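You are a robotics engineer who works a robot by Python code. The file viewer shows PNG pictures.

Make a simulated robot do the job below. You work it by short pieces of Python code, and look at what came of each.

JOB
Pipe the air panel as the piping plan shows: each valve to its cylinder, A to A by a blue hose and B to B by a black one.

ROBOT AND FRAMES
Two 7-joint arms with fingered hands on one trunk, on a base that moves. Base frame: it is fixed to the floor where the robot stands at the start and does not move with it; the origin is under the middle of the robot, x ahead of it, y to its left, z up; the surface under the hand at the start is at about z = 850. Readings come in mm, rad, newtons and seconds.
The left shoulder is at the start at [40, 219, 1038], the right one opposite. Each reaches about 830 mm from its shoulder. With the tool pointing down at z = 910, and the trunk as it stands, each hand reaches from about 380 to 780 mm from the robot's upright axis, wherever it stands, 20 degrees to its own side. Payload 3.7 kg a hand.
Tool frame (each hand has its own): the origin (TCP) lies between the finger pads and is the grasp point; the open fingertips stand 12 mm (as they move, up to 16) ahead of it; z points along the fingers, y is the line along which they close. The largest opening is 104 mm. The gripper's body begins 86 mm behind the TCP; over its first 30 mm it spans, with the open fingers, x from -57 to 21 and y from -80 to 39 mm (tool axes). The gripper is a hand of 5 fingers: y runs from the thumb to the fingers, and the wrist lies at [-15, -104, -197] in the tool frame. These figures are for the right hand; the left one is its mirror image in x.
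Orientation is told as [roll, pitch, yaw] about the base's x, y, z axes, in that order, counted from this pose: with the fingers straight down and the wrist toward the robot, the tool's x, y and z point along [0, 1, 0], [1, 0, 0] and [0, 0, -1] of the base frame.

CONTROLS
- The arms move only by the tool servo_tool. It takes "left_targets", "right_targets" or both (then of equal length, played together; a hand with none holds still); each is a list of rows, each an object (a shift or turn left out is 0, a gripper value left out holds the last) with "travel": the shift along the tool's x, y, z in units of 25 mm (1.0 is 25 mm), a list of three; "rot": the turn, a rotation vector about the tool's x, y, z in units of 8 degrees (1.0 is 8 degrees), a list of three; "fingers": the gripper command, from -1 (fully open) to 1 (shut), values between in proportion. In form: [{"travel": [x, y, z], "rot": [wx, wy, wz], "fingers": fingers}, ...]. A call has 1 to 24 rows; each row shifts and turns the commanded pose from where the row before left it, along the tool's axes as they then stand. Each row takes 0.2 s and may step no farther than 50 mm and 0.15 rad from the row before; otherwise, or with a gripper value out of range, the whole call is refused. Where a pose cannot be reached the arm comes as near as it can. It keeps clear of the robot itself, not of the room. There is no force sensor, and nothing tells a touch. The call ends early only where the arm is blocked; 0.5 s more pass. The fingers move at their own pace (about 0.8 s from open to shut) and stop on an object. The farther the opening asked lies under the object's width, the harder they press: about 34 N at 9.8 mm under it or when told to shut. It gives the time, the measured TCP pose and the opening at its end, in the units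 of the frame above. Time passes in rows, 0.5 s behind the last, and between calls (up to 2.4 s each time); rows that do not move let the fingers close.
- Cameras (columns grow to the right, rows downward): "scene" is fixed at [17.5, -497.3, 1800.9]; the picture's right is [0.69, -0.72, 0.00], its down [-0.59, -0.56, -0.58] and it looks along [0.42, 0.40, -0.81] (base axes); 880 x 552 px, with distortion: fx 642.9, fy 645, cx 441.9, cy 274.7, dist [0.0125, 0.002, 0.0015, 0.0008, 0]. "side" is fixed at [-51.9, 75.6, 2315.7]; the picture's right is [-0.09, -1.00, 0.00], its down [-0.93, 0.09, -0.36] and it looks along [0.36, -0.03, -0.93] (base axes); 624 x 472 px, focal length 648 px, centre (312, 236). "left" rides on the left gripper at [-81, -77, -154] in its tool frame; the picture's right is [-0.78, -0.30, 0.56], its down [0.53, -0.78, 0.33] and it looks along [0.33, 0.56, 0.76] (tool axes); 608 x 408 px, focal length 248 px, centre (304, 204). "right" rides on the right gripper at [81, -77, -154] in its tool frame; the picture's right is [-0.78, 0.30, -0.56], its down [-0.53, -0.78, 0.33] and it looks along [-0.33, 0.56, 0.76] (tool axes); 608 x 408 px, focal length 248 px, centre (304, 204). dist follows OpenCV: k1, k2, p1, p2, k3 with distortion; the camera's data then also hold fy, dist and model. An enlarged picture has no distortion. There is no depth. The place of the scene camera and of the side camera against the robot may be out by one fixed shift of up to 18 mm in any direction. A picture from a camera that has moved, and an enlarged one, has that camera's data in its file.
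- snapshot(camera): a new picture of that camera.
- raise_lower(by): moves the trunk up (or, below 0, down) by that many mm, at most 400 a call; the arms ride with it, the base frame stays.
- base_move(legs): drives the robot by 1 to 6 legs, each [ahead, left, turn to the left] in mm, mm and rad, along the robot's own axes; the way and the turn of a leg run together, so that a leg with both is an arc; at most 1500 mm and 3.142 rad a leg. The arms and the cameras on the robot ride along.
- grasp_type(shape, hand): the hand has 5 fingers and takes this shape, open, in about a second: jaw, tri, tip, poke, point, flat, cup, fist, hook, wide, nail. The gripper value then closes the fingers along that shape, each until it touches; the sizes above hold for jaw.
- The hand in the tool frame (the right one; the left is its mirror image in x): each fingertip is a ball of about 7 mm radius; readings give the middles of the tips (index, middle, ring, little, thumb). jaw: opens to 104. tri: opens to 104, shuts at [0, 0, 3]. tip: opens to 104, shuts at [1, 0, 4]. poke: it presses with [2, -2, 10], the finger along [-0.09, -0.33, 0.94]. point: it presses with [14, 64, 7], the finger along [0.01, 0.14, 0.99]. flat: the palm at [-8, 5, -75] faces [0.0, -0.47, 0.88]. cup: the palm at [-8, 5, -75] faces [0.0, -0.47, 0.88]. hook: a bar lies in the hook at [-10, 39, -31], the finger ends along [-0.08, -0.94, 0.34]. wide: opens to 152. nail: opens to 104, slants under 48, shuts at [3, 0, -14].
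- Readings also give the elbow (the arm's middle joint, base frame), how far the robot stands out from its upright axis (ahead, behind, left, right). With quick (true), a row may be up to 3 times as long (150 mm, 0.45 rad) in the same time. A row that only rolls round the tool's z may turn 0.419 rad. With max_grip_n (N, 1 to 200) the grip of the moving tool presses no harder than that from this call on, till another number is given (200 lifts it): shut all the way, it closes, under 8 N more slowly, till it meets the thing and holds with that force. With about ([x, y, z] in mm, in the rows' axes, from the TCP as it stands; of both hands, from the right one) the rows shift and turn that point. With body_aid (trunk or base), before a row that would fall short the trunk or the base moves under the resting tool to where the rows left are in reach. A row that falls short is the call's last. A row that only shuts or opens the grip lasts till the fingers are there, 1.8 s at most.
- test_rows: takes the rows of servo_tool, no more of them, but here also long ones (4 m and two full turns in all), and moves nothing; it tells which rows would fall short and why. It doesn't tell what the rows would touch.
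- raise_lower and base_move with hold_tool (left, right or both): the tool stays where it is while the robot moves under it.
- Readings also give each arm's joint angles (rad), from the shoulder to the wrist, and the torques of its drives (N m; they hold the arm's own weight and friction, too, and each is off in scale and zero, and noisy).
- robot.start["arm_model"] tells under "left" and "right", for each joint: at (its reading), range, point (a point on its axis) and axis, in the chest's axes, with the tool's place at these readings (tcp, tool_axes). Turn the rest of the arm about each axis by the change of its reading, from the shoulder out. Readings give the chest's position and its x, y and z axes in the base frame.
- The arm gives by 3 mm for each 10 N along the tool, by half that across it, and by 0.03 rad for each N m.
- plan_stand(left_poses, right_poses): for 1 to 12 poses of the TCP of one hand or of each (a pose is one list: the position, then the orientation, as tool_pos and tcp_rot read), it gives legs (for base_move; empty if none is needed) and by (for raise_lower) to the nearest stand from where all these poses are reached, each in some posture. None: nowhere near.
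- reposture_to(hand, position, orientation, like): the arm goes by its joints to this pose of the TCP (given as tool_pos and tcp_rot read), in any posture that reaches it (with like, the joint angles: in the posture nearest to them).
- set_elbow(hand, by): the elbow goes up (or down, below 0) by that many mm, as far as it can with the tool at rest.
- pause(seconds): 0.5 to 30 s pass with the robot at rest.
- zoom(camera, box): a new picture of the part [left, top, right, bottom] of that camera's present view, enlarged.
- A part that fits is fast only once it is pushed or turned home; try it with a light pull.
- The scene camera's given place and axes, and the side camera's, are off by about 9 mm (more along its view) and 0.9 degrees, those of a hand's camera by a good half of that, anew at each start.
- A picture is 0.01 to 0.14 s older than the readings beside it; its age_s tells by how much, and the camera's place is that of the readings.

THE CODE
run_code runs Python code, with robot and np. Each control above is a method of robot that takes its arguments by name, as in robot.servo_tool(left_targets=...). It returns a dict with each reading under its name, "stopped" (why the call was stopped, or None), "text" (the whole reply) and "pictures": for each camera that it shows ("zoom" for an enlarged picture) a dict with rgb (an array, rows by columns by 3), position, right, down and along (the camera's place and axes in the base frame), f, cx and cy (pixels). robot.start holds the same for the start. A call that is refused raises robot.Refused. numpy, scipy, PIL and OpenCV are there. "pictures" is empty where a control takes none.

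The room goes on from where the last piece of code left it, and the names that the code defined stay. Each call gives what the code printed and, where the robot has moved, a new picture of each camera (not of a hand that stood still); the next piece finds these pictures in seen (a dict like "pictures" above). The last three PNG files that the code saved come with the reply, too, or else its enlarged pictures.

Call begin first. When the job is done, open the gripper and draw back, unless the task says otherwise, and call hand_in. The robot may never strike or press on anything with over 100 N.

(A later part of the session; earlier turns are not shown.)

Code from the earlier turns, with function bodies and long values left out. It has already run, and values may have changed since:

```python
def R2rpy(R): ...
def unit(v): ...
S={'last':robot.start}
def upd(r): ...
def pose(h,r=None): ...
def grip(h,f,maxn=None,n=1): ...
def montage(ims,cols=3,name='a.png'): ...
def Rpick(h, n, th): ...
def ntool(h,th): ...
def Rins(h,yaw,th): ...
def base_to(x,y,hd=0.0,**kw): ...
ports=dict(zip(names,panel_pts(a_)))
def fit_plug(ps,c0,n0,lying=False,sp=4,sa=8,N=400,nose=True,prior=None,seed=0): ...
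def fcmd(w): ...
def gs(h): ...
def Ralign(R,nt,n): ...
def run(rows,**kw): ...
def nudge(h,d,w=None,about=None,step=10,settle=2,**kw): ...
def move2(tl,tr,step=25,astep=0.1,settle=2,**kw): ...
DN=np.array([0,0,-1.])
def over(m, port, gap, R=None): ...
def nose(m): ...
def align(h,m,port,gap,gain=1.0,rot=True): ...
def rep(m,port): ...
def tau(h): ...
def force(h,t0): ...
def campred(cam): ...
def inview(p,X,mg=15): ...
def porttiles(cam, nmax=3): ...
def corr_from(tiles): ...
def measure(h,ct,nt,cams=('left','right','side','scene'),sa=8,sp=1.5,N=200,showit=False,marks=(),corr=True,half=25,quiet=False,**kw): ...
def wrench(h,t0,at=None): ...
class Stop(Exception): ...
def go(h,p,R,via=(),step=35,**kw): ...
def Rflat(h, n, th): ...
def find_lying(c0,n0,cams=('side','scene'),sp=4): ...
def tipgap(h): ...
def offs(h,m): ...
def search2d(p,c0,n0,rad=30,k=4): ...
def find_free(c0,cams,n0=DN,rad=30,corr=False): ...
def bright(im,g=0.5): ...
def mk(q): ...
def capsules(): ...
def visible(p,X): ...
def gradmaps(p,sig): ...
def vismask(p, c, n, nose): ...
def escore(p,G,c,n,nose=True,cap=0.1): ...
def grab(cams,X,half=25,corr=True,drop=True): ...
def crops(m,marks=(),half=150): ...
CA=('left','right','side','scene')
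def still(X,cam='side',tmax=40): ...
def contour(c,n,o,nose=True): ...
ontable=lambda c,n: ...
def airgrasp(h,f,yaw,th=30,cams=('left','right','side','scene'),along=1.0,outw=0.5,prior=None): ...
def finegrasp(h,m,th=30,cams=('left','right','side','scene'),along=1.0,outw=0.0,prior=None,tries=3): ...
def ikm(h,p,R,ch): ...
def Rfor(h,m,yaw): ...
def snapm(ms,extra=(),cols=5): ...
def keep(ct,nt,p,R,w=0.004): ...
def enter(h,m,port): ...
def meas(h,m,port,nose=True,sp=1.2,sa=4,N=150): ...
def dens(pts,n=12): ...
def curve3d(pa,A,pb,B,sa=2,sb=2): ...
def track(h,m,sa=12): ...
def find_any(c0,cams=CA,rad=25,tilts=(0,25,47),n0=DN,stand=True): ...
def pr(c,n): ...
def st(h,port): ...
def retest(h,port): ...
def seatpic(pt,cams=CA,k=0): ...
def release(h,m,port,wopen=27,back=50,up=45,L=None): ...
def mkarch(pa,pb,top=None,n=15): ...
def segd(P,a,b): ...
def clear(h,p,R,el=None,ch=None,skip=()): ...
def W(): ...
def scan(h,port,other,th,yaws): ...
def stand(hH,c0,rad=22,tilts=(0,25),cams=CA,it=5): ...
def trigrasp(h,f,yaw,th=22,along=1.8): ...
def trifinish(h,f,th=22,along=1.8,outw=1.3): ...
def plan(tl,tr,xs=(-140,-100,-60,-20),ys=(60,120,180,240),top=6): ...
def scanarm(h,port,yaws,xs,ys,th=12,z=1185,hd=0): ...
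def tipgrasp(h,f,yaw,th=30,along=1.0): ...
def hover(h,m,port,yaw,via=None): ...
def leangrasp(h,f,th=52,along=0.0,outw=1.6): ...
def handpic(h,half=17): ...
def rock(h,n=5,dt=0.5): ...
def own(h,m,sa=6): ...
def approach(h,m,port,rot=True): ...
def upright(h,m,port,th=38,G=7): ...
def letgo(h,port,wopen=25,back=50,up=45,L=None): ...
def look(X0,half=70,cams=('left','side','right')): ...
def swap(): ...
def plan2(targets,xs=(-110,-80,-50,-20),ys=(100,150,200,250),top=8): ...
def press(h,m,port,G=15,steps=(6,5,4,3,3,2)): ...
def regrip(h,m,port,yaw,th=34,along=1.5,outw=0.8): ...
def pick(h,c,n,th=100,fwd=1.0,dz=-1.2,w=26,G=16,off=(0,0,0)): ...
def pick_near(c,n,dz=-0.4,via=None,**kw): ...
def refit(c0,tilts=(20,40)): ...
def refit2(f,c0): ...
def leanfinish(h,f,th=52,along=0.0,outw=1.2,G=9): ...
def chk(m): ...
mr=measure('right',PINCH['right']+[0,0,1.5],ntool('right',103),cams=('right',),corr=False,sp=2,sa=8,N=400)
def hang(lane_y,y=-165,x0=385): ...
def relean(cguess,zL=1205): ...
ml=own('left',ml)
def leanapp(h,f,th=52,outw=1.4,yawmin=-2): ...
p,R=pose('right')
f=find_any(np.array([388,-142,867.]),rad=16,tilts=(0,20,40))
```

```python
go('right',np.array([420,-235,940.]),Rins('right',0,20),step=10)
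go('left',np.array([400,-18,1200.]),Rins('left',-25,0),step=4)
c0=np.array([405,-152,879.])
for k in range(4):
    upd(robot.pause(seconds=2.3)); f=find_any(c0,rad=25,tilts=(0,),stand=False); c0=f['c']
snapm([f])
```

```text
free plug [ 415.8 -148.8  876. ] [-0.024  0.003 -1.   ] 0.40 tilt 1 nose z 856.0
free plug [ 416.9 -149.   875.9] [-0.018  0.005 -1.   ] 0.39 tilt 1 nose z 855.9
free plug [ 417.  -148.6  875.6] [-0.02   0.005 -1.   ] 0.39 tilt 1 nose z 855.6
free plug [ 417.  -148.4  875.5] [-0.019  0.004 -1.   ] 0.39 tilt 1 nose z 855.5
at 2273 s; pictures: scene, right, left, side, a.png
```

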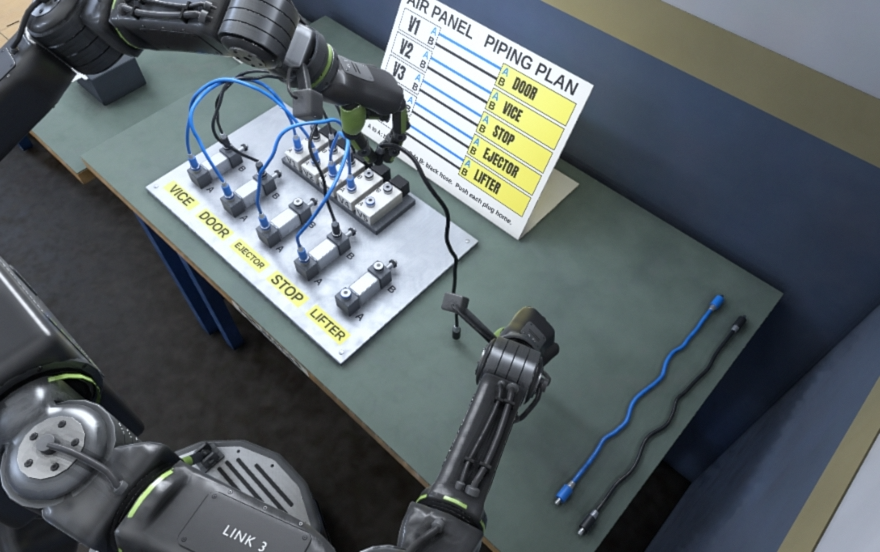

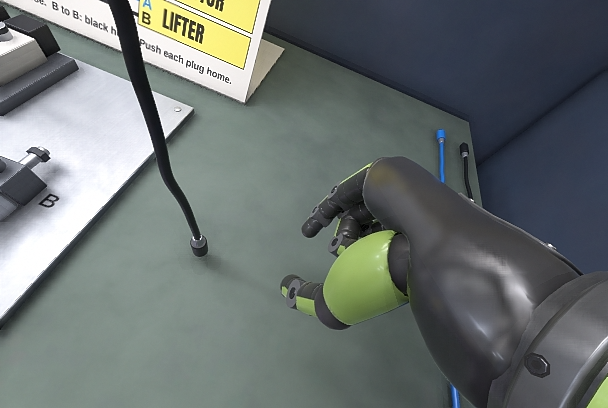

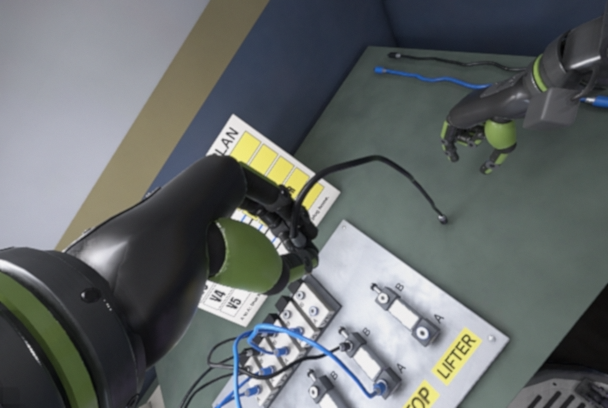

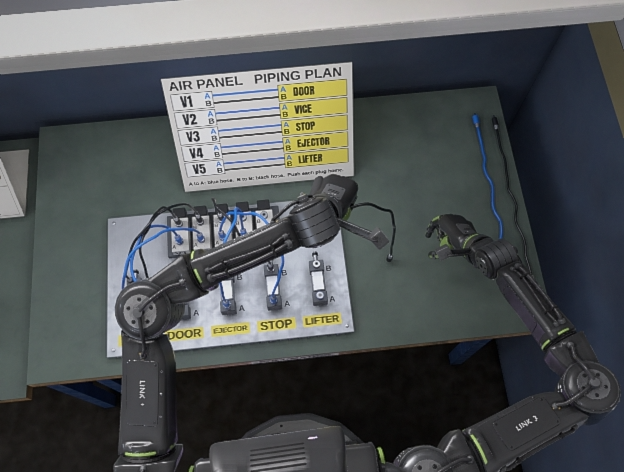

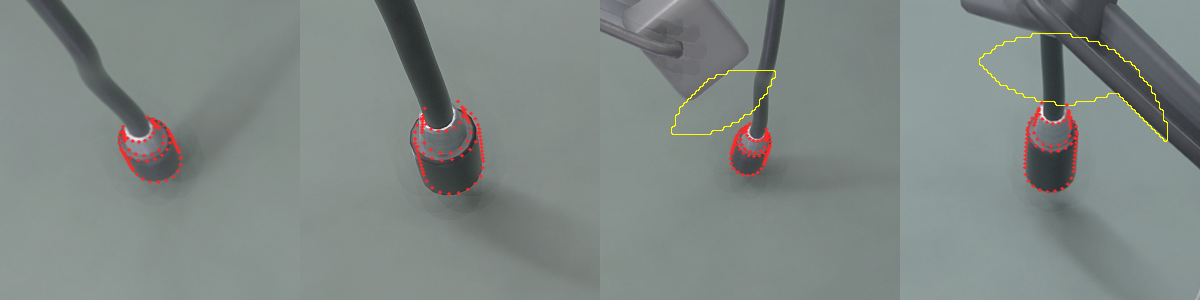

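```python
def draglean(f):
    zn=(f['c']+f['n']*20)[2]; c0=np.array([f['c'][0],f['c'][1]+4,868.])
    nudge('left',np.array([0,3,-(zn-848.5)]),step=3); nudge('left',np.array([-2,28,-12.]),step=3)
    for k in range(7):
        nudge('left',np.array([-0.5,7,-3.5]),step=3); upd(robot.pause(seconds=1.2))
        f=find_any(c0,rad=13,tilts=(0,30)); tl=f['tilt']
        if tl>20: f=refit2(f,f['c']); tl=np.degrees(np.arccos(-f['n'][2]))
        c0=f['c']
        if tl>26: break
    upd(robot.pause(seconds=3)); f=find_any(c0,rad=13,tilts=(25,42)); f=refit2(f,f['c']); print(pose('left')[0]); return f
f=draglean(f); snapm([f])
```

```text
free plug [ 420.1 -144.1  870.4] [-0.184 -0.281 -0.942] 0.33 tilt 20 nose z 851.6
free plug [ 420.6 -139.8  868.1] [-0.203 -0.481 -0.853] 0.28 tilt 31 nose z 851.0
[ 421.118 -139.258  867.708] [-0.165 -0.446 -0.88 ] 0.27 tilt 28 dir -20
free plug [ 420.  -139.6  869.4] [-0.206 -0.522 -0.828] 0.28 tilt 34 nose z 852.9
[ 420.52  -139.276  867.196] [-0.184 -0.489 -0.853] 0.28 tilt 32 dir -21
[ 397.7   25.5 1173.7]
at 2285 s; pictures: scene, left, side, a.png
```

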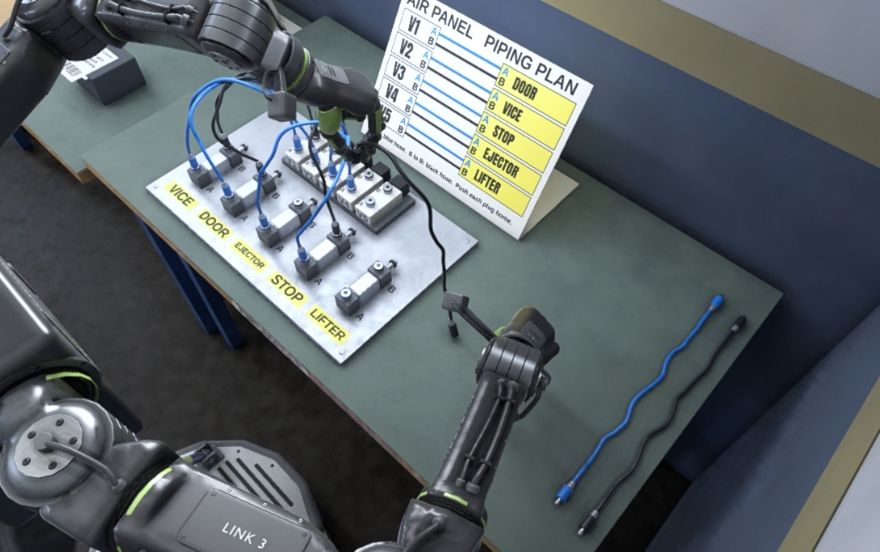

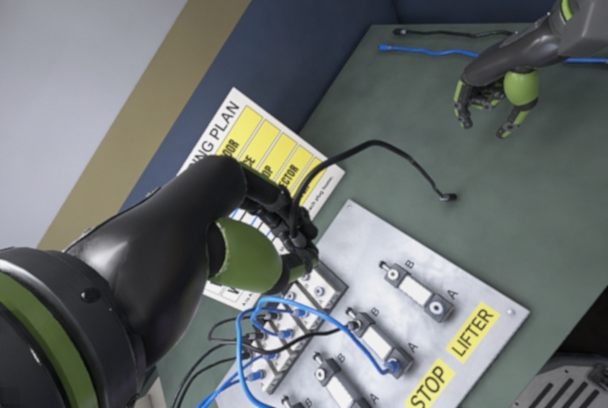

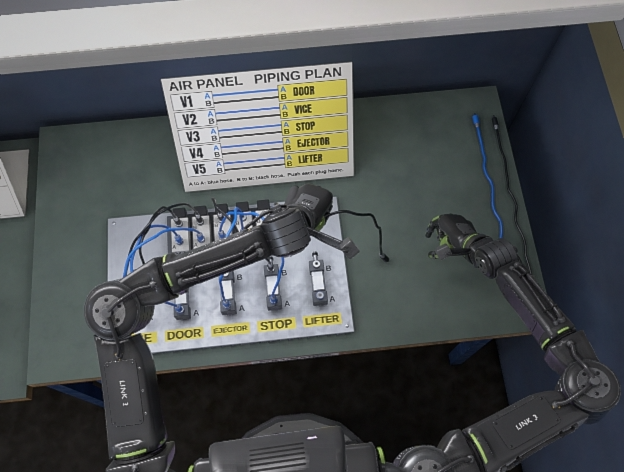

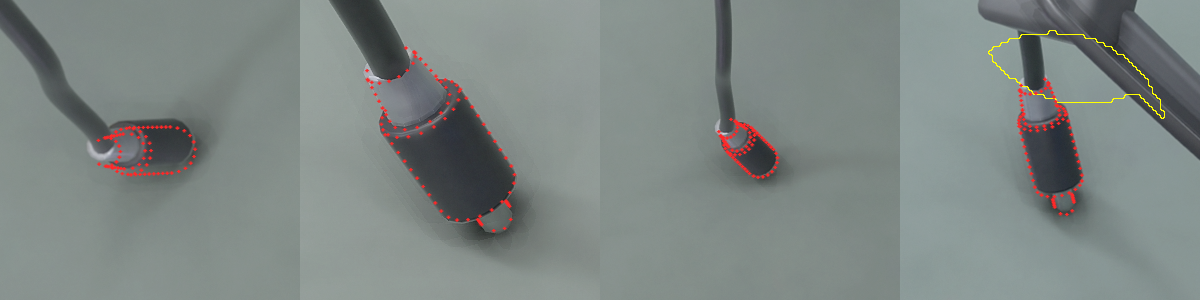

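```python
nudge('left',np.array([-11,2,-0.5]),step=2); upd(robot.pause(seconds=2))
f=find_any(f['c'],rad=13,tilts=(25,42)); f=refit2(f,f['c']); upd(robot.pause(seconds=3))
f=find_any(f['c'],rad=13,tilts=(25,42)); f=refit2(f,f['c']); snapm([f])
```

```text
free plug [ 410.9 -141.5  871.7] [ 0.308 -0.152 -0.939] 0.22 tilt 20 nose z 852.9
[ 413.276 -138.008  866.247] [ 0.162 -0.57  -0.805] 0.22 tilt 36 dir 16
free plug [ 412.3 -142.9  866.1] [ 0.278 -0.268 -0.922] 0.21 tilt 23 nose z 847.7
[ 412.733 -138.316  866.46 ] [ 0.193 -0.555 -0.809] 0.22 tilt 36 dir 19
at 2292 s; pictures: scene, left, side, a.png
```

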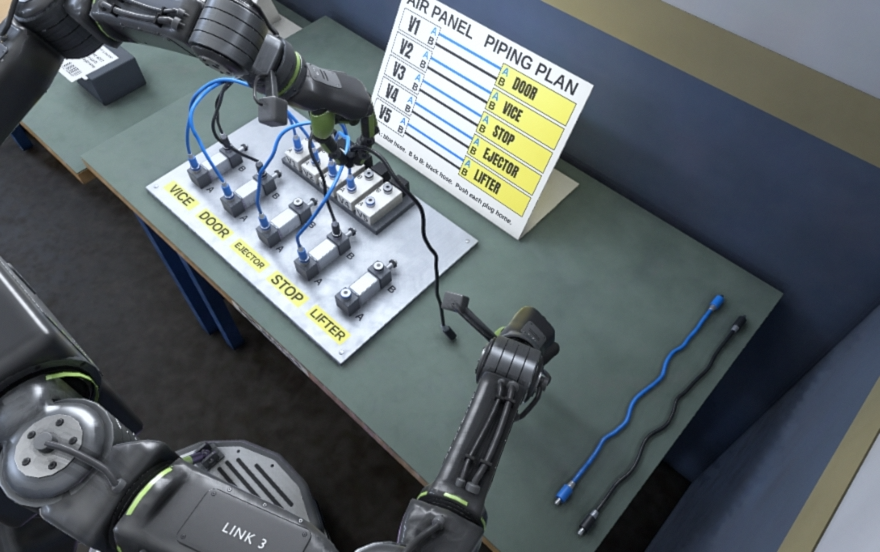

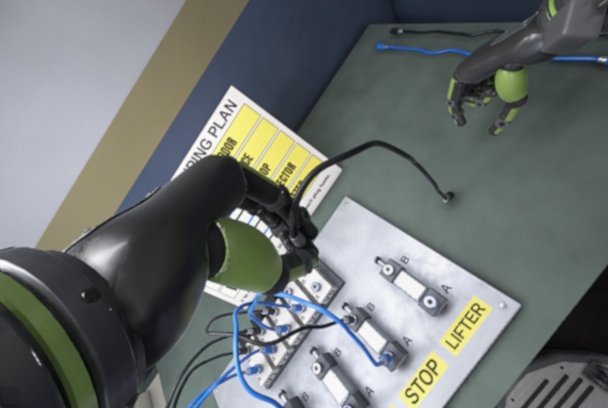

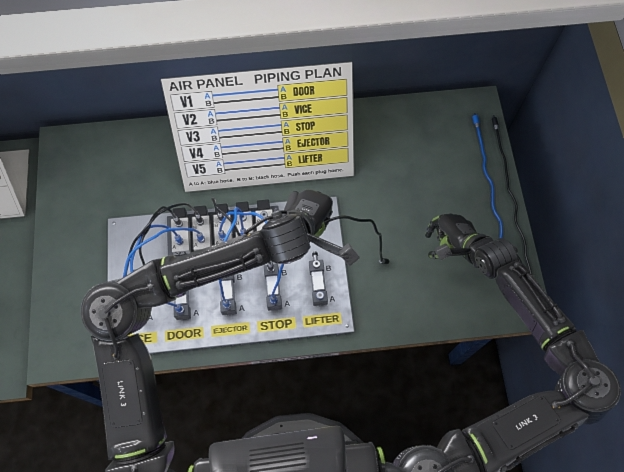

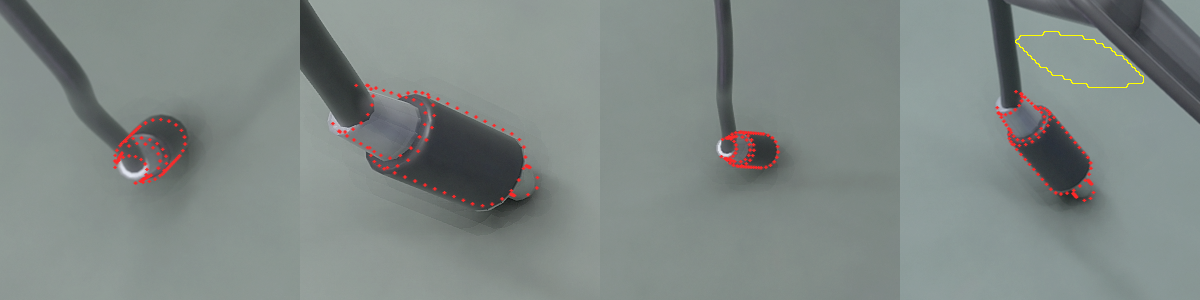

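```python
leanapp('right',f,th=52,outw=1.4)
mr=leanfinish('right',f,th=52,outw=1.1,G=9)
nudge('right',np.array([0,0,18.]),step=6); mr=chk(mr)
move2((np.array([360,30,1168.]),Rins('left',-15,8)),(np.array([415,-132,960.]),Rins('right',18,32)),step=15); mr=chk(mr)
move2((np.array([310,15,1165.]),Rins('left',0,15)),(np.array([420,-130,1020.]),Rins('right',22,46)),step=15); mr=chk(mr); ml=own('left',ml)
snapm([mr,ml])
plan2([('right',ports['V4B']+[0,0,42],Rins('right',45,50)),('right',ports['V4B']+[0,0,8],Rins('right',45,38)),('left',np.array([335,225,1150.]),Rins('left',15,15)),('left',ports['EJECTORB']+[0,0,10],Rins('left',0,14))],xs=(-80,-50,-20),ys=(150,190,230,270),top=4)
```

```text
rpy [16.  0. 19.]
t 2295.9 c [ 412.5 -138.3  866. ] n [ 0.178 -0.56  -0.809] s [0.32] np [0] ct [ 2.2 -0.5  4.1] th 51.7 ny -0.01
t 2296.9 c [ 412.6 -139.2  866.2] n [ 0.063 -0.579 -0.813] s [0.24] np [0] ct [ 0.2 -1.1  4.4] th 50.6 ny -0.13
Traceback (most recent call last):
  File "code266", line 2, in <module>
    mr=leanfinish('right',f,th=52,outw=1.1,G=9)
  File "code243", line 5, in leanfinish
    if m['each'][0]<0.27: montage(crops(m),4); raise Stop('poor fit before closing')
                                               ^^^^^^^^^^^^^^^^^^^^^^^^^^^^^^^^^^^^^
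Stop: poor fit before closing
at 2297 s; pictures: scene, right, side, a.png
```

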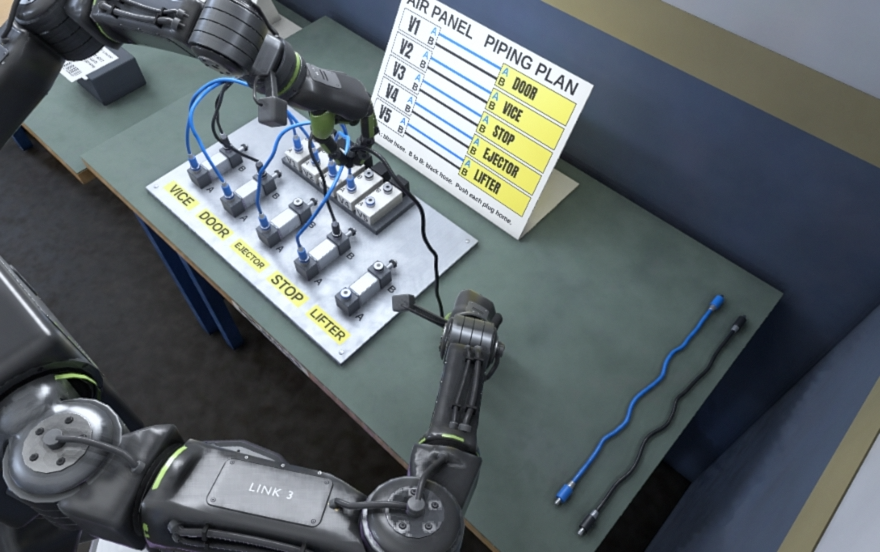

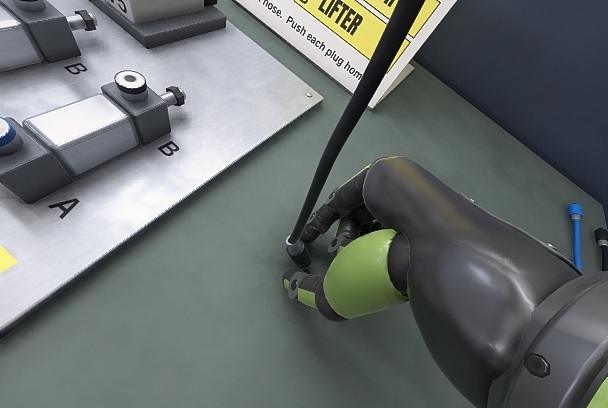

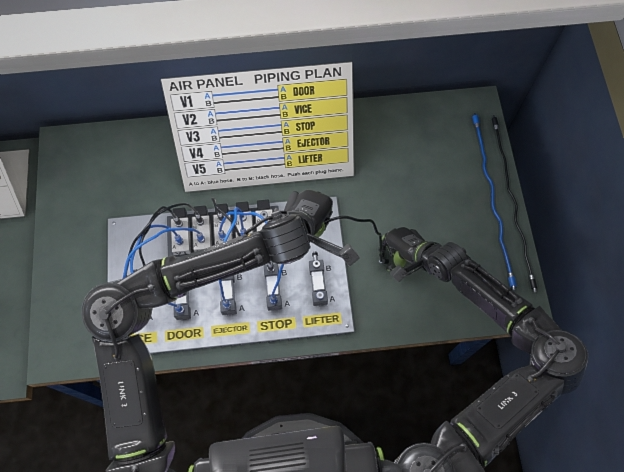

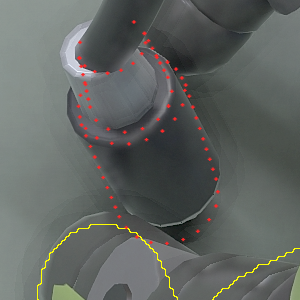

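```python
f2=dict(c=np.array([412.7,-138.2,866.]),n=unit(np.array([0.18,-0.56,-0.81])))
mr=leanfinish('right',f2,th=52,outw=1.1,G=9)
nudge('right',np.array([0,0,18.]),step=6); mr=chk(mr)
move2((np.array([360,30,1168.]),Rins('left',-15,8)),(np.array([415,-132,960.]),Rins('right',18,32)),step=15); mr=chk(mr)
move2((np.array([310,15,1165.]),Rins('left',0,15)),(np.array([420,-130,1020.]),Rins('right',22,46)),step=15); mr=chk(mr); ml=own('left',ml)
snapm([mr,ml])
plan2([('right',ports['V4B']+[0,0,42],Rins('right',45,50)),('right',ports['V4B']+[0,0,8],Rins('right',45,38)),('left',np.array([335,225,1150.]),Rins('left',15,15)),('left',ports['EJECTORB']+[0,0,10],Rins('left',0,14))],xs=(-80,-50,-20),ys=(150,190,230,270),top=4)
```

```text
t 2296.9 c [ 413.3 -139.5  865.7] n [ 0.08  -0.604 -0.793] s [0.25] np [0] ct [-0.4 -0.6  4.7] th 52.7 ny -0.12
Traceback (most recent call last):
  File "code267", line 2, in <module>
    mr=leanfinish('right',f2,th=52,outw=1.1,G=9)
  File "code243", line 5, in leanfinish
    if m['each'][0]<0.27: montage(crops(m),4); raise Stop('poor fit before closing')
                                               ^^^^^^^^^^^^^^^^^^^^^^^^^^^^^^^^^^^^^
Stop: poor fit before closing
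at 2297 s; pictures: a.png
```

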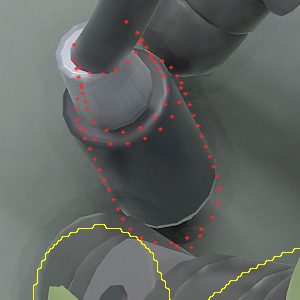

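```python
def multifit(c0,cams=('right',),tl=(30,38,46),ds=(-10,10,25,40,55)):
    ps=grab(cams,np.array(c0,float),25,corr=False); res=[]
    for t in tl:
        for d in ds:
            n0=np.array([np.sin(np.radians(t))*np.sin(np.radians(d)),-np.sin(np.radians(t))*np.cos(np.radians(d)),-np.cos(np.radians(t))])
            res.append(fit_plug(ps,np.array([c0[0],c0[1],850.5+20*np.cos(np.radians(t))]),n0,sp=2.5,sa=5,N=150,prior=lambda c,n:3*ontable(c,n)))
    c,n,s=max(res,key=lambda r:r[2]); print(c,n,round(s,2),'tilt %.0f dir %.0f'%(np.degrees(np.arccos(-n[2])),np.degrees(np.arctan2(n[0],-n[1])))); return dict(c=c,n=n,s=s,ps=ps)
fa=multifit([412,-139]); fb=multifit([412,-139],cams=('right','left','side')); snapm([fa,fb])
```

```text
Traceback (most recent call last):
  File "code268", line 8, in <module>
    fa=multifit([412,-139]); fb=multifit([412,-139],cams=('right','left','side')); snapm([fa,fb])
  File "code268", line 2, in multifit
    ps=grab(cams,np.array(c0,float),25,corr=False); res=[]
  File "code78", line 50, in grab
    pts=X+np.array([[0,0,z] for z in(-14,-7,0,7,14,20)],float)
        ~^~~~~~~~~~~~~~~~~~~~~~~~~~~~~~~~~~~~~~~~~~~~~~~~~~~~~
ValueError: operands could not be broadcast together with shapes (2,) (6,3)
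at 2297 s; pictures: none, as the robot has not moved
```

```python
fa=multifit([412,-139,866]); fb=multifit([412,-139,866],cams=('right','left','side')); snapm([fa,fb])
```

```text
[ 413.69  -137.528  866.336] [ 0.202 -0.57  -0.797] 0.32 tilt 37 dir 20
[ 413.612 -137.49   866.239] [ 0.202 -0.565 -0.8  ] 0.21 tilt 37 dir 20
at 2297 s; pictures: a.png
```

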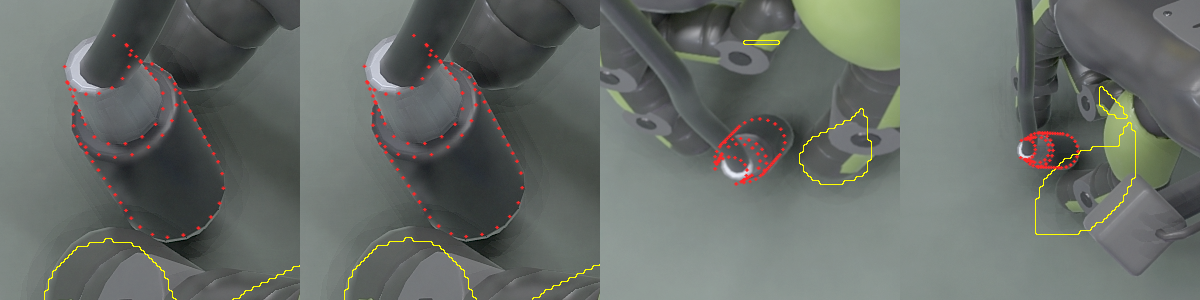

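```python
def leanfinish(h,f,th=52,along=0.0,outw=1.1,G=9):
    nt=ntool(h,th); out=unit(np.cross([0,1,0],nt))*(1 if h=='right' else -1); tg=np.array([0,-0.5,3.4])+along*nt+outw*out; pr=lambda c,n:3*ontable(c,n); n0=f['n']
    for k in range(5):
        p,R=pose(h); m=measure(h,R.T@(f['c']-p),R.T@f['n'],cams=(h,),corr=False,sp=2,sa=6,N=450,prior=pr)
        if m['each'][0]<0.29:
            f=multifit(f['c']); m=measure(h,R.T@(f['c']-p),R.T@f['n'],cams=(h,),corr=False,sp=0.5,sa=2,N=100,prior=pr)
        f=m; d=m['ct']-tg
        if m['each'][0]<0.27: montage(crops(m),4); raise Stop('poor fit before closing')
        if m['n']@n0<np.cos(np.radians(12)): montage(crops(m),4); raise Stop('plug moved')
        if (abs(d@nt)<1.5 and abs(d@out)<0.7 and abs(d[1])<1.8) or k==4: break
        nudge(h,m['R']@d*(1 if k==0 else 0.7),settle=3)
    S['pre']=crops(m); print('target',tg.round(1))
    grip(h,1,maxn=5); gs(h); grip(h,1,maxn=G); gs(h)
    m=measure(h,tg,m['nt'],cams=(h,),corr=False,sp=1.5,sa=7,N=450,prior=pr); al,ou=offs(h,m)
    if abs(ou)>2.8 or m['each'][0]<0.25: snapm([m],S['pre']); S['m']=m; raise Stop('off-centre pinch')
    return m
mr=leanfinish('right',fa,th=52,outw=1.1,G=9)
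nudge('right',np.array([0,0,18.]),step=6); mr=chk(mr)
move2((np.array([360,30,1168.]),Rins('left',-15,8)),(np.array([415,-132,960.]),Rins('right',18,32)),step=15); mr=chk(mr)
move2((np.array([310,15,1165.]),Rins('left',0,15)),(np.array([420,-130,1020.]),Rins('right',22,46)),step=15); mr=chk(mr); ml=own('left',ml)
snapm([mr,ml])
plan2([('right',ports['V4B']+[0,0,42],Rins('right',45,50)),('right',ports['V4B']+[0,0,8],Rins('right',45,38)),('left',np.array([335,225,1150.]),Rins('left',15,15)),('left',ports['EJECTORB']+[0,0,10],Rins('left',0,14))],xs=(-80,-50,-20),ys=(150,190,230,270),top=4)
```

```text
t 2296.9 c [ 413.  -138.8  866.5] n [ 0.095 -0.556 -0.826] s [0.24] np [0] ct [ 0.6 -0.7  4.2] th 49.7 ny -0.09
[ 413.921 -137.575  865.952] [ 0.204 -0.572 -0.795] 0.32 tilt 37 dir 20
t 2296.9 c [ 413.9 -137.6  865.9] n [ 0.203 -0.575 -0.793] s [0.32] np [0] ct [1.1 0.6 5. ] th 53.2 ny 0.00
t 2297.8 c [ 413.2 -137.5  865.9] n [ 0.206 -0.565 -0.799] s [0.33] np [0] ct [-0.5 -0.6  3.7] th 52.8 ny 0.01
t 2298.7 c [ 412.5 -137.1  866.5] n [ 0.129 -0.536 -0.834] s [0.26] np [0] ct [ 0.7 -0.8  4.5] th 49.1 ny -0.05
[ 412.904 -136.602  865.987] [ 0.212 -0.565 -0.797] 0.32 tilt 37 dir 21
t 2298.7 c [ 412.9 -136.6  865.9] n [ 0.212 -0.562 -0.799] s [0.32] np [0] ct [ 0.9 -0.3  5.2] th 52.7 ny 0.02
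t 2299.6 c [ 412.  -136.9  866.7] n [ 0.137 -0.521 -0.842] s [0.25] np [0] ct [ 1.6 -1.4  3.4] th 48.3 ny -0.04
[ 412.746 -136.858  866.076] [ 0.213 -0.561 -0.8  ] 0.31 tilt 37 dir 21
t 2299.6 c [ 412.4 -136.8  866.7] n [ 0.211 -0.555 -0.805] s [0.32] np [0] ct [ 1.7 -1.   3.4] th 52.1 ny 0.02
target [ 0.7 -0.5  4.3]
w 6.9 tips [1.4, 9.9, 5.3] [0.7, -13.8, 3.4] pos [415.3, -139.7, 868.4]
w 3.6 tips [2.1, 8.5, 5.0] [-0.2, -12.9, 2.8] pos [415.3, -139.7, 868.5]
t 2301.4 c [ 412.1 -136.4  865.9] n [ 0.214 -0.564 -0.797] s [0.31] np [0] ct [ 1.9 -1.2  4.2] th 52.9 ny 0.02
   plug vs pinch: along -0.5 outward 0.8 gap 21.6 w 3.6
right t 2302.6 ct [ 1.2 -2.3  4.1] th 52 ny -0.09 [0.27] w 3.6 thumb [-0.2, -12.9, 2.8]
   plug vs pinch: along -0.1 outward 0.3 gap 21.6 w 3.6
move2 err [ 1.3 -2.1 -0.7] [-0.7  0.2 -0.1]
right t 2304.4 ct [ 1.9 -2.   3.2] th 55 ny -0.01 [0.35] w 3.6 thumb [0.8, -12.6, 3.2]
   plug vs pinch: along -1.0 outward -0.4 gap 23.0 w 3.6
move2 err [-0.7  1.3 -0.4] [3.4 1.5 1.1]
right t 2306.0 ct [ 2.4 -1.8  3. ] th 52 ny -0.13 [0.33] w 3.6 thumb [0.8, -12.6, 3.2]
   plug vs pinch: along -1.5 outward -0.1 gap 23.0 w 3.6
left t 2306.0 ct [0.1 0.2 6.4] th 12 ny -0.17 [0.42] w 4.2 thumb [-0.7, -10.0, 3.6]
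(0.41, -50, 270, [(0.45, 0.48, 17), (0.61, 0.75, 26), (0.41, 2.03, 69), (0.49, 1.94, 9)])
(0.41, -20, 270, [(0.53, 0.85, 17), (0.67, 1.01, 26), (0.41, 2.1, 69), (0.42, 2.04, 2)])
(0.39, -50, 230, [(0.49, 0.52, 17), (0.64, 0.76, 26), (0.39, 2.12, 69), (0.49, 2.02, 9)])
(0.31, -50, 190, [(0.48, 0.52, 17), (0.57, 0.74, 26), (0.31, 2.21, 69), (0.43, 2.08, 9)])
at 2309 s; pictures: scene, right, left, side, a.png
```

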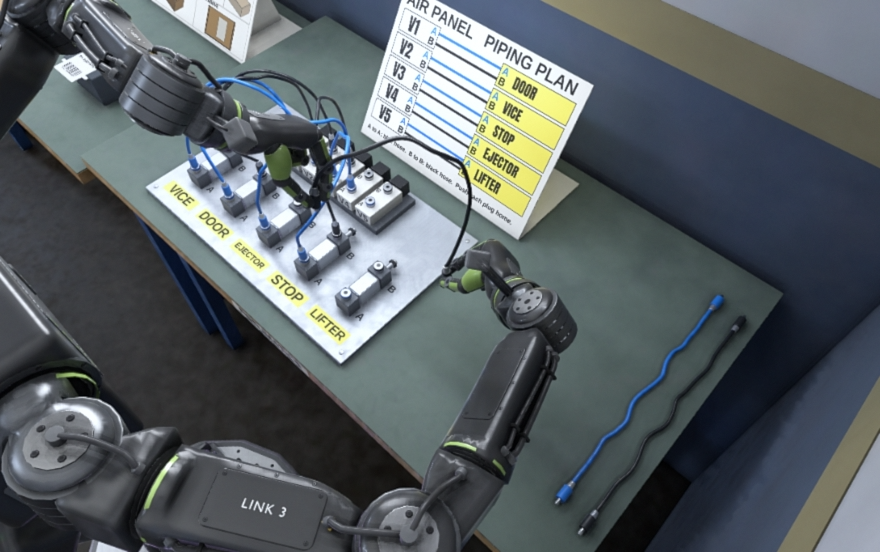

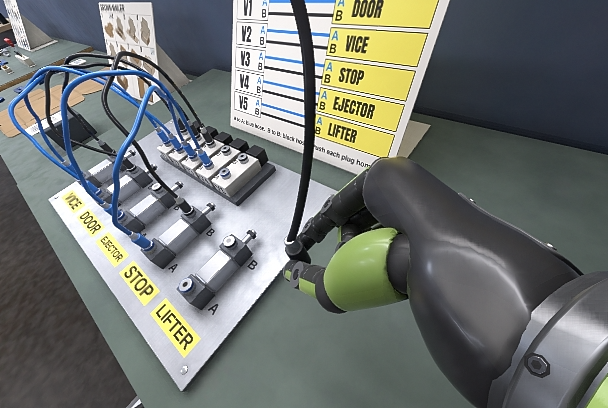

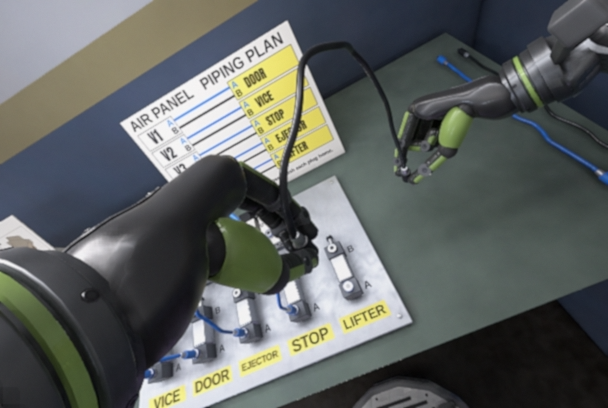

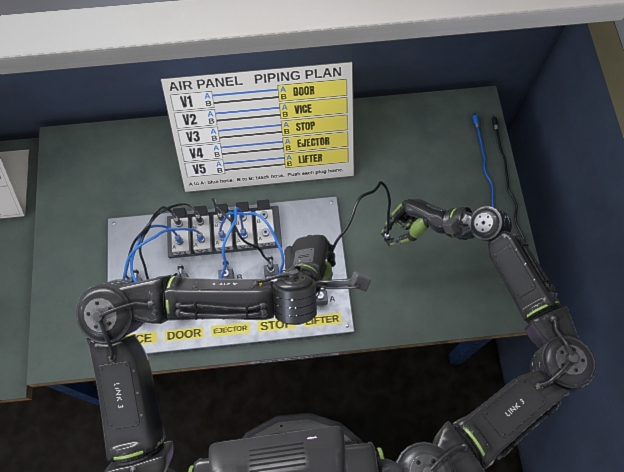

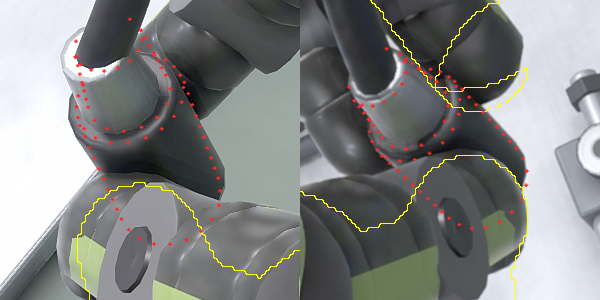

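```python
base_to(-45,228); mr=chk(mr); print(pose('left')[0],pose('right')[0])
move2((np.array([335,215,1155.]),Rins('left',15,15)),(np.array([535,110,985.]),Rins('right',45,50)),step=15); mr=chk(mr)
def hoverR(m,port,yaw,maxroll=51):
    ex=max(0,m['th']-maxroll); o=np.array([np.cos(np.radians(m['th'])),0,np.sin(np.radians(m['th']))])
    R=Ralign(Rins('right',yaw,m['th']-ex),unit(m['nt']+np.radians(min(ex,4))*o),DN); print(np.degrees(R2rpy(R)).round(1),clear('right',ports[port]+[0,0,15],R)[0][:2])
    go('right',ports[port]+[0,0,44]-R@m['ct'],R,step=12)
    m=measure('right',m['ct'],m['nt'],cams=CA,sp=1.5,sa=5,N=300); offs('right',m); return m
mr=measure('right',mr['ct'],mr['nt'],cams=CA,sp=1.5,sa=6,N=300)
mr=hoverR(mr,'V4B',45); snapm([mr])
```

```text
base [-40.9, 228.1, -0.009]
right t 2313.5 ct [ 1.7 -2.4  2.8] th 53 ny -0.11 [0.3] w 3.5 thumb [0.0, -12.7, 2.6]
   plug vs pinch: along -1.7 outward -0.4 gap 22.1 w 3.5
[ 376.3  123.  1165.1] [ 482.4  -21.6 1019.6]
move2 err [ 0.7 -0.9 -1.2] [ 0.2  2.  -2.3]
right t 2318.5 ct [ 2.  -1.9  2.8] th 56 ny -0.06 [0.39] w 5.0 thumb [0.0, -12.7, 2.6]
   plug vs pinch: along -2.0 outward -0.3 gap 22.1 w 5.0
t 2318.5 c [531.8 110.5 986.8] n [ 0.038 -0.06  -0.997] s [0.39, 0.42, 0.42, 0.37] np [1, 5] ct [ 1.9 -1.6  3.3] th 53.8 ny -0.01
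[51.  -0.7 45. ] [(23, 'thumb', 'V4A'), (48, 'index', 'V4A')]
t 2323.8 c [538.2 188.6 956.1] n [ 0.042 -0.014 -0.999] s [0.38, 0.2, 0.28, 0.34] np [1, 5] ct [ 2.4 -1.3  3.4] th 53.4 ny 0.01
   plug vs pinch: along -2.0 outward 0.1 gap 23.0 w 4.0
at 2324 s; pictures: scene, right, left, side, a.png
```

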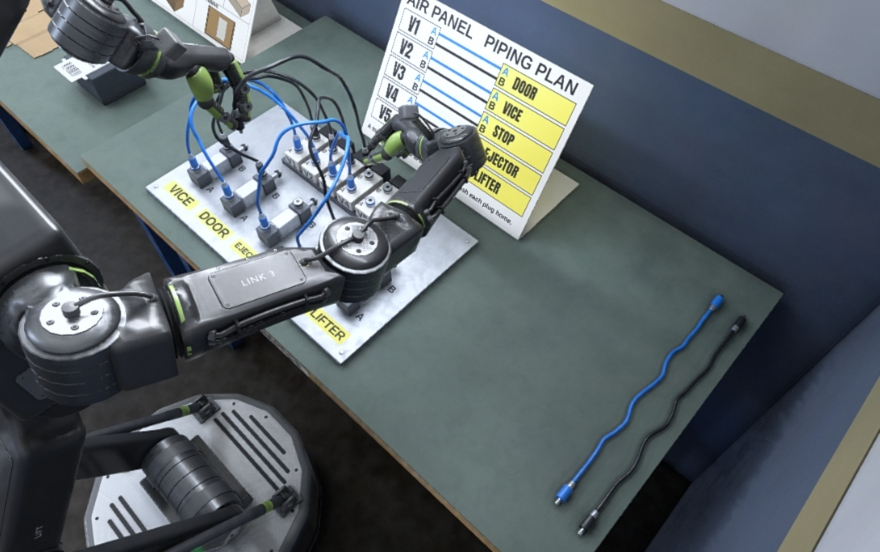

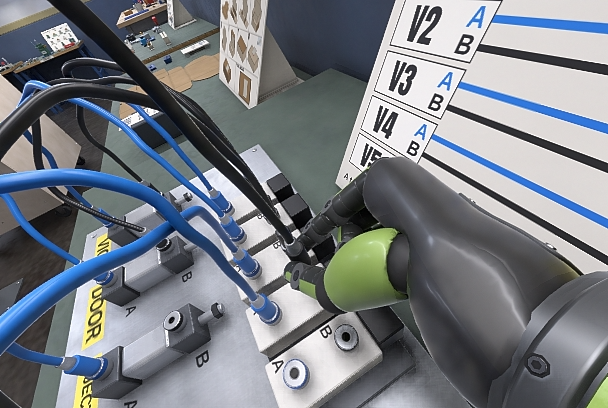

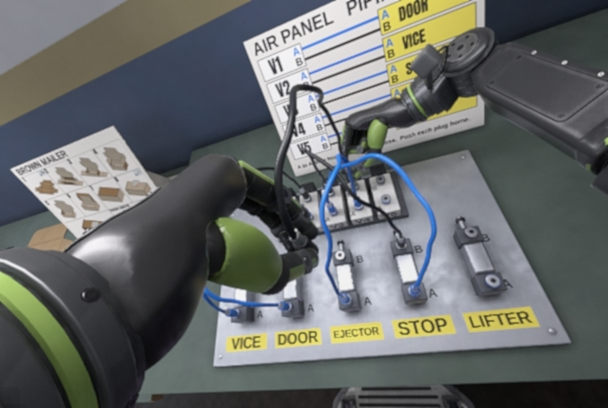

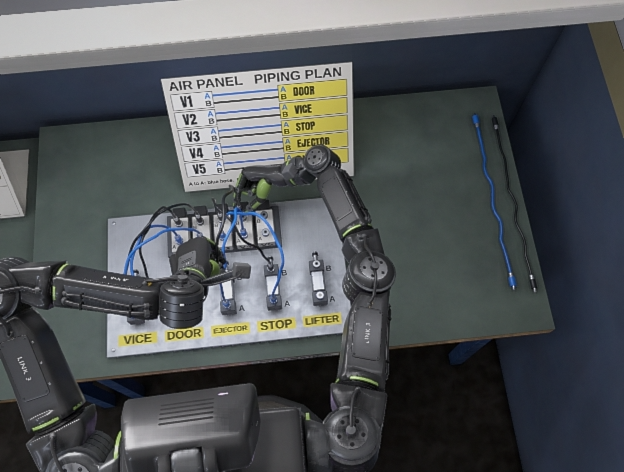

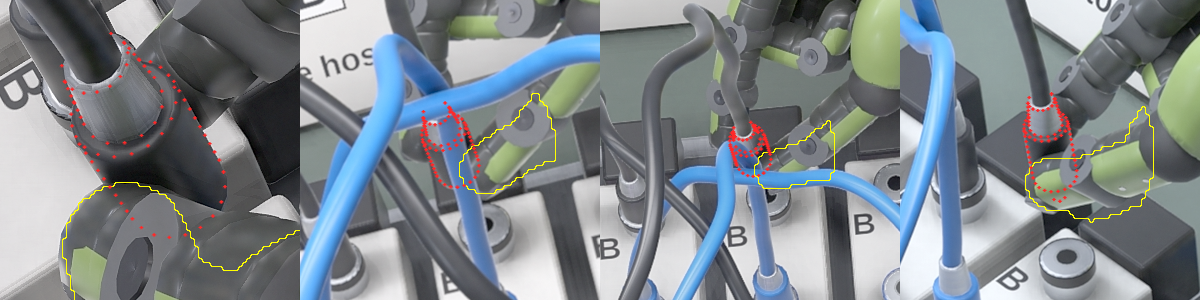

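```python
nudge('left',np.array([-12,-62,0.]),step=14)
mr=meas('right',mr,'V4B'); c0_=crops(mr)
mr=approach('right',mr,'V4B',rot=False); c1=crops(mr); offs('right',mr)
try:
    mr=enter('right',mr,'V4B'); offs('right',mr)
finally:
    montage(c0_+c1+crops(mr),4); W()
```

```text
nose [ 1.4  1.5 23.7] tilt 2.6 th 54 ct [ 2.1 -1.7  3.2] s [0.39, 0.32, 0.27, 0.32] hz 44.1
 nose [-0.6 -0.6  8.5] tilt 2.7 th 54 ct [ 2.6 -2.1  2.5] s [0.35, 0.35, 0.18, 0.36] hz 28.1
 nose [-0.1  0.5  2.1] tilt 3.2 th 54 ct [ 2.8 -2.2  2.3] s [0.33, 0.37, 0.14, 0.36] hz 21.3
   plug vs pinch: along -3.0 outward -0.6 gap 23.0 w 4.0
 nose [-0.3 -0.1 -1.4] tilt 3.2 th 54 ct [ 3.7 -2.5  1.9] s [0.33, 0.37, 0.18, 0.37] hz 16.9
  F [ 0.3 -1.1 -3.4]
 nose [ 0.5  0.3 -3.6] tilt 3.4 th 53 ct [ 3.9 -1.8  2.3] s [0.34, 0.38, 0.16, 0.35] hz 14.8
  F [ 0.4 -0.6 -7.3]
   plug vs pinch: along -2.5 outward 0.0 gap 21.7 w 5.3
w 4.2 5.3
at 2330 s; pictures: scene, right, left, side, a.png
```

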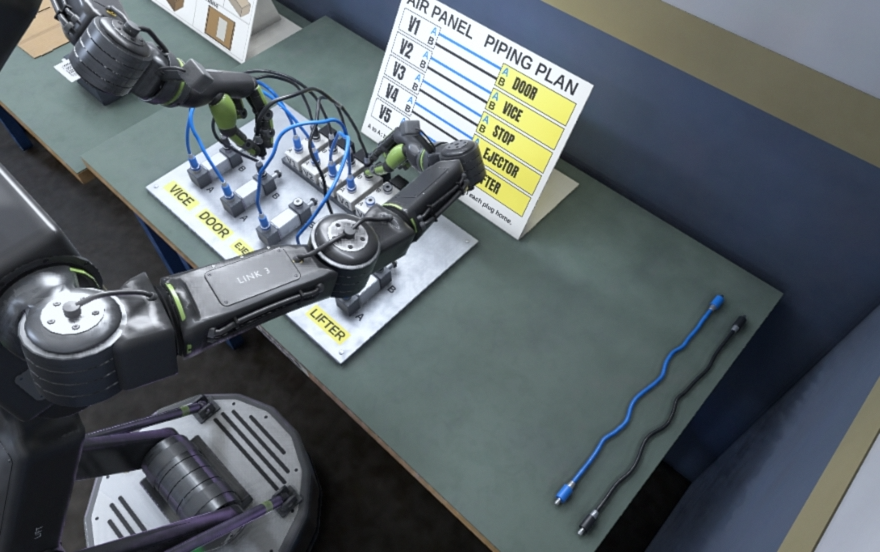

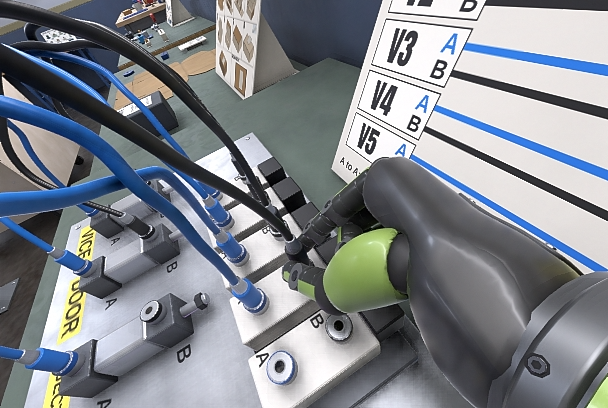

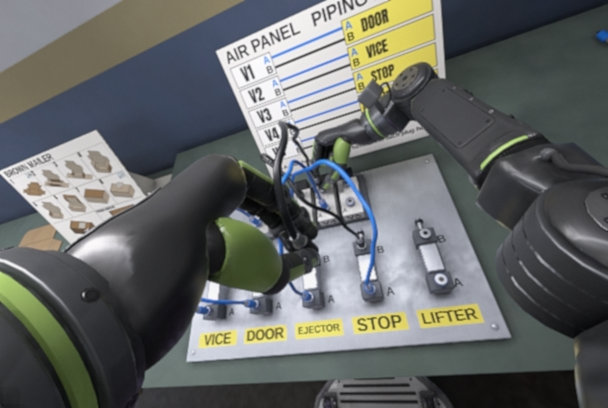

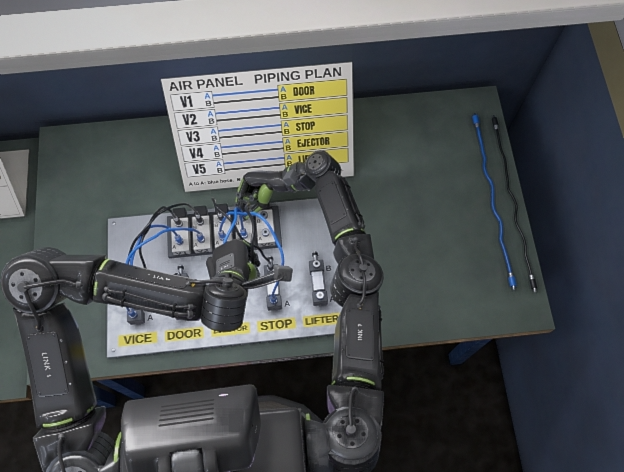

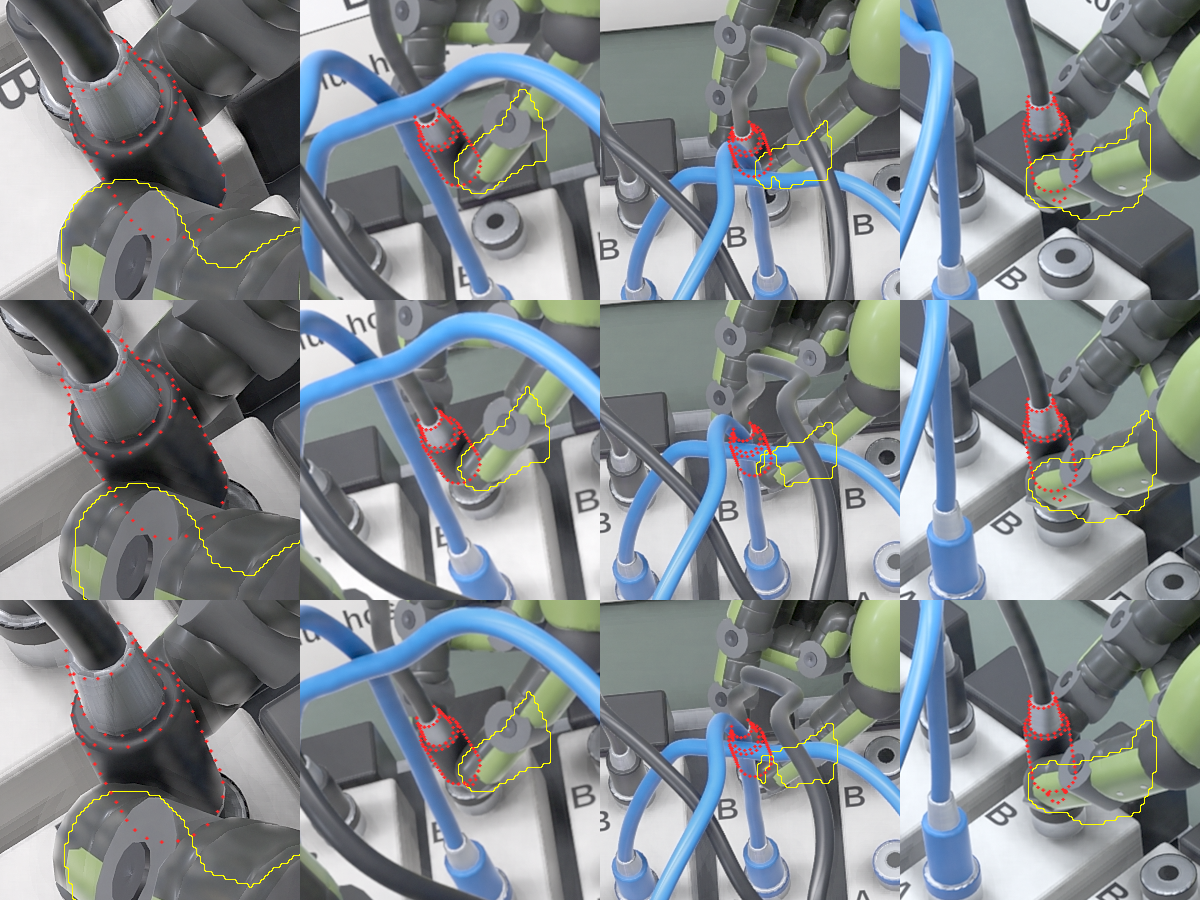

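```python
mr=upright('right',mr,'V4B'); mr=meas('right',mr,'V4B',nose=False); offs('right',mr); c1=crops(mr)
try:
    mr=press('right',mr,'V4B',G=17,steps=(5,5,4,3))
finally:
    gs('right'); montage(c1+crops(S['m']),4)
```

```text
nose [ 0.5  0.2 -4.7] tilt 3.5 th 41 ct [ 3.2 -1.7  2.4] s [0.38, 0.36, 0.13, 0.39] hz 15.2
[ 0.061 -0.004 -0.998] 3.6
 nose [ 0.  -0.3 -4.3] tilt 2.0 th 40 ct [ 3.5 -2.3  1.2] s [0.37, 0.36, 0.15, 0.39] hz 14.5
   plug vs pinch: along -3.1 outward -0.1 gap 22.5 w 3.6
 nose [-0.1  0.4 -4.7] tilt 0.6 th 39 ct [ 4.1 -1.4  1.2] s [0.39, 0.34, 0.16, 0.38] hz 13.8
  F [-0.2  0.9 -5.5] w 3.6
   plug vs pinch: along -4.1 outward 0.5 gap 22.3 w 3.6
 nose [ 1.1  0.6 -5.4] tilt 2.5 th 38 ct [ 4.5 -0.5  1.6] s [0.35, 0.36, 0.16, 0.36] hz 13.0
  F [  0.6   1.5 -10.2] w 3.3
   plug vs pinch: along -3.8 outward 1.1 gap 22.8 w 3.3
 nose [ 0.5  0.1 -9.4] tilt 3.2 th 38 ct [ 4.4 -0.8  1.8] s [0.35, 0.27, 0.16, 0.36] hz 9.3
  F [  0.9   0.8 -11.2] w 3.9
   plug vs pinch: along -3.3 outward 1.4 gap 21.7 w 3.9
 nose [ 0.1  0.8 -8.8] tilt 1.6 th 38 ct [ 5.9 -2.5 -0.9] s [0.33, 0.34, 0.17, 0.39] hz 6.9
  F [ -0.3   0.  -14.7] w 3.8
   plug vs pinch: along -5.7 outward 0.4 gap 21.0 w 3.8
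w 3.8 tips [1.1, 7.5, 4.4] [3.1, -13.3, 2.4] pos [543.4, 184.6, 920.4]
at 2340 s; pictures: scene, right, side, a.png
```

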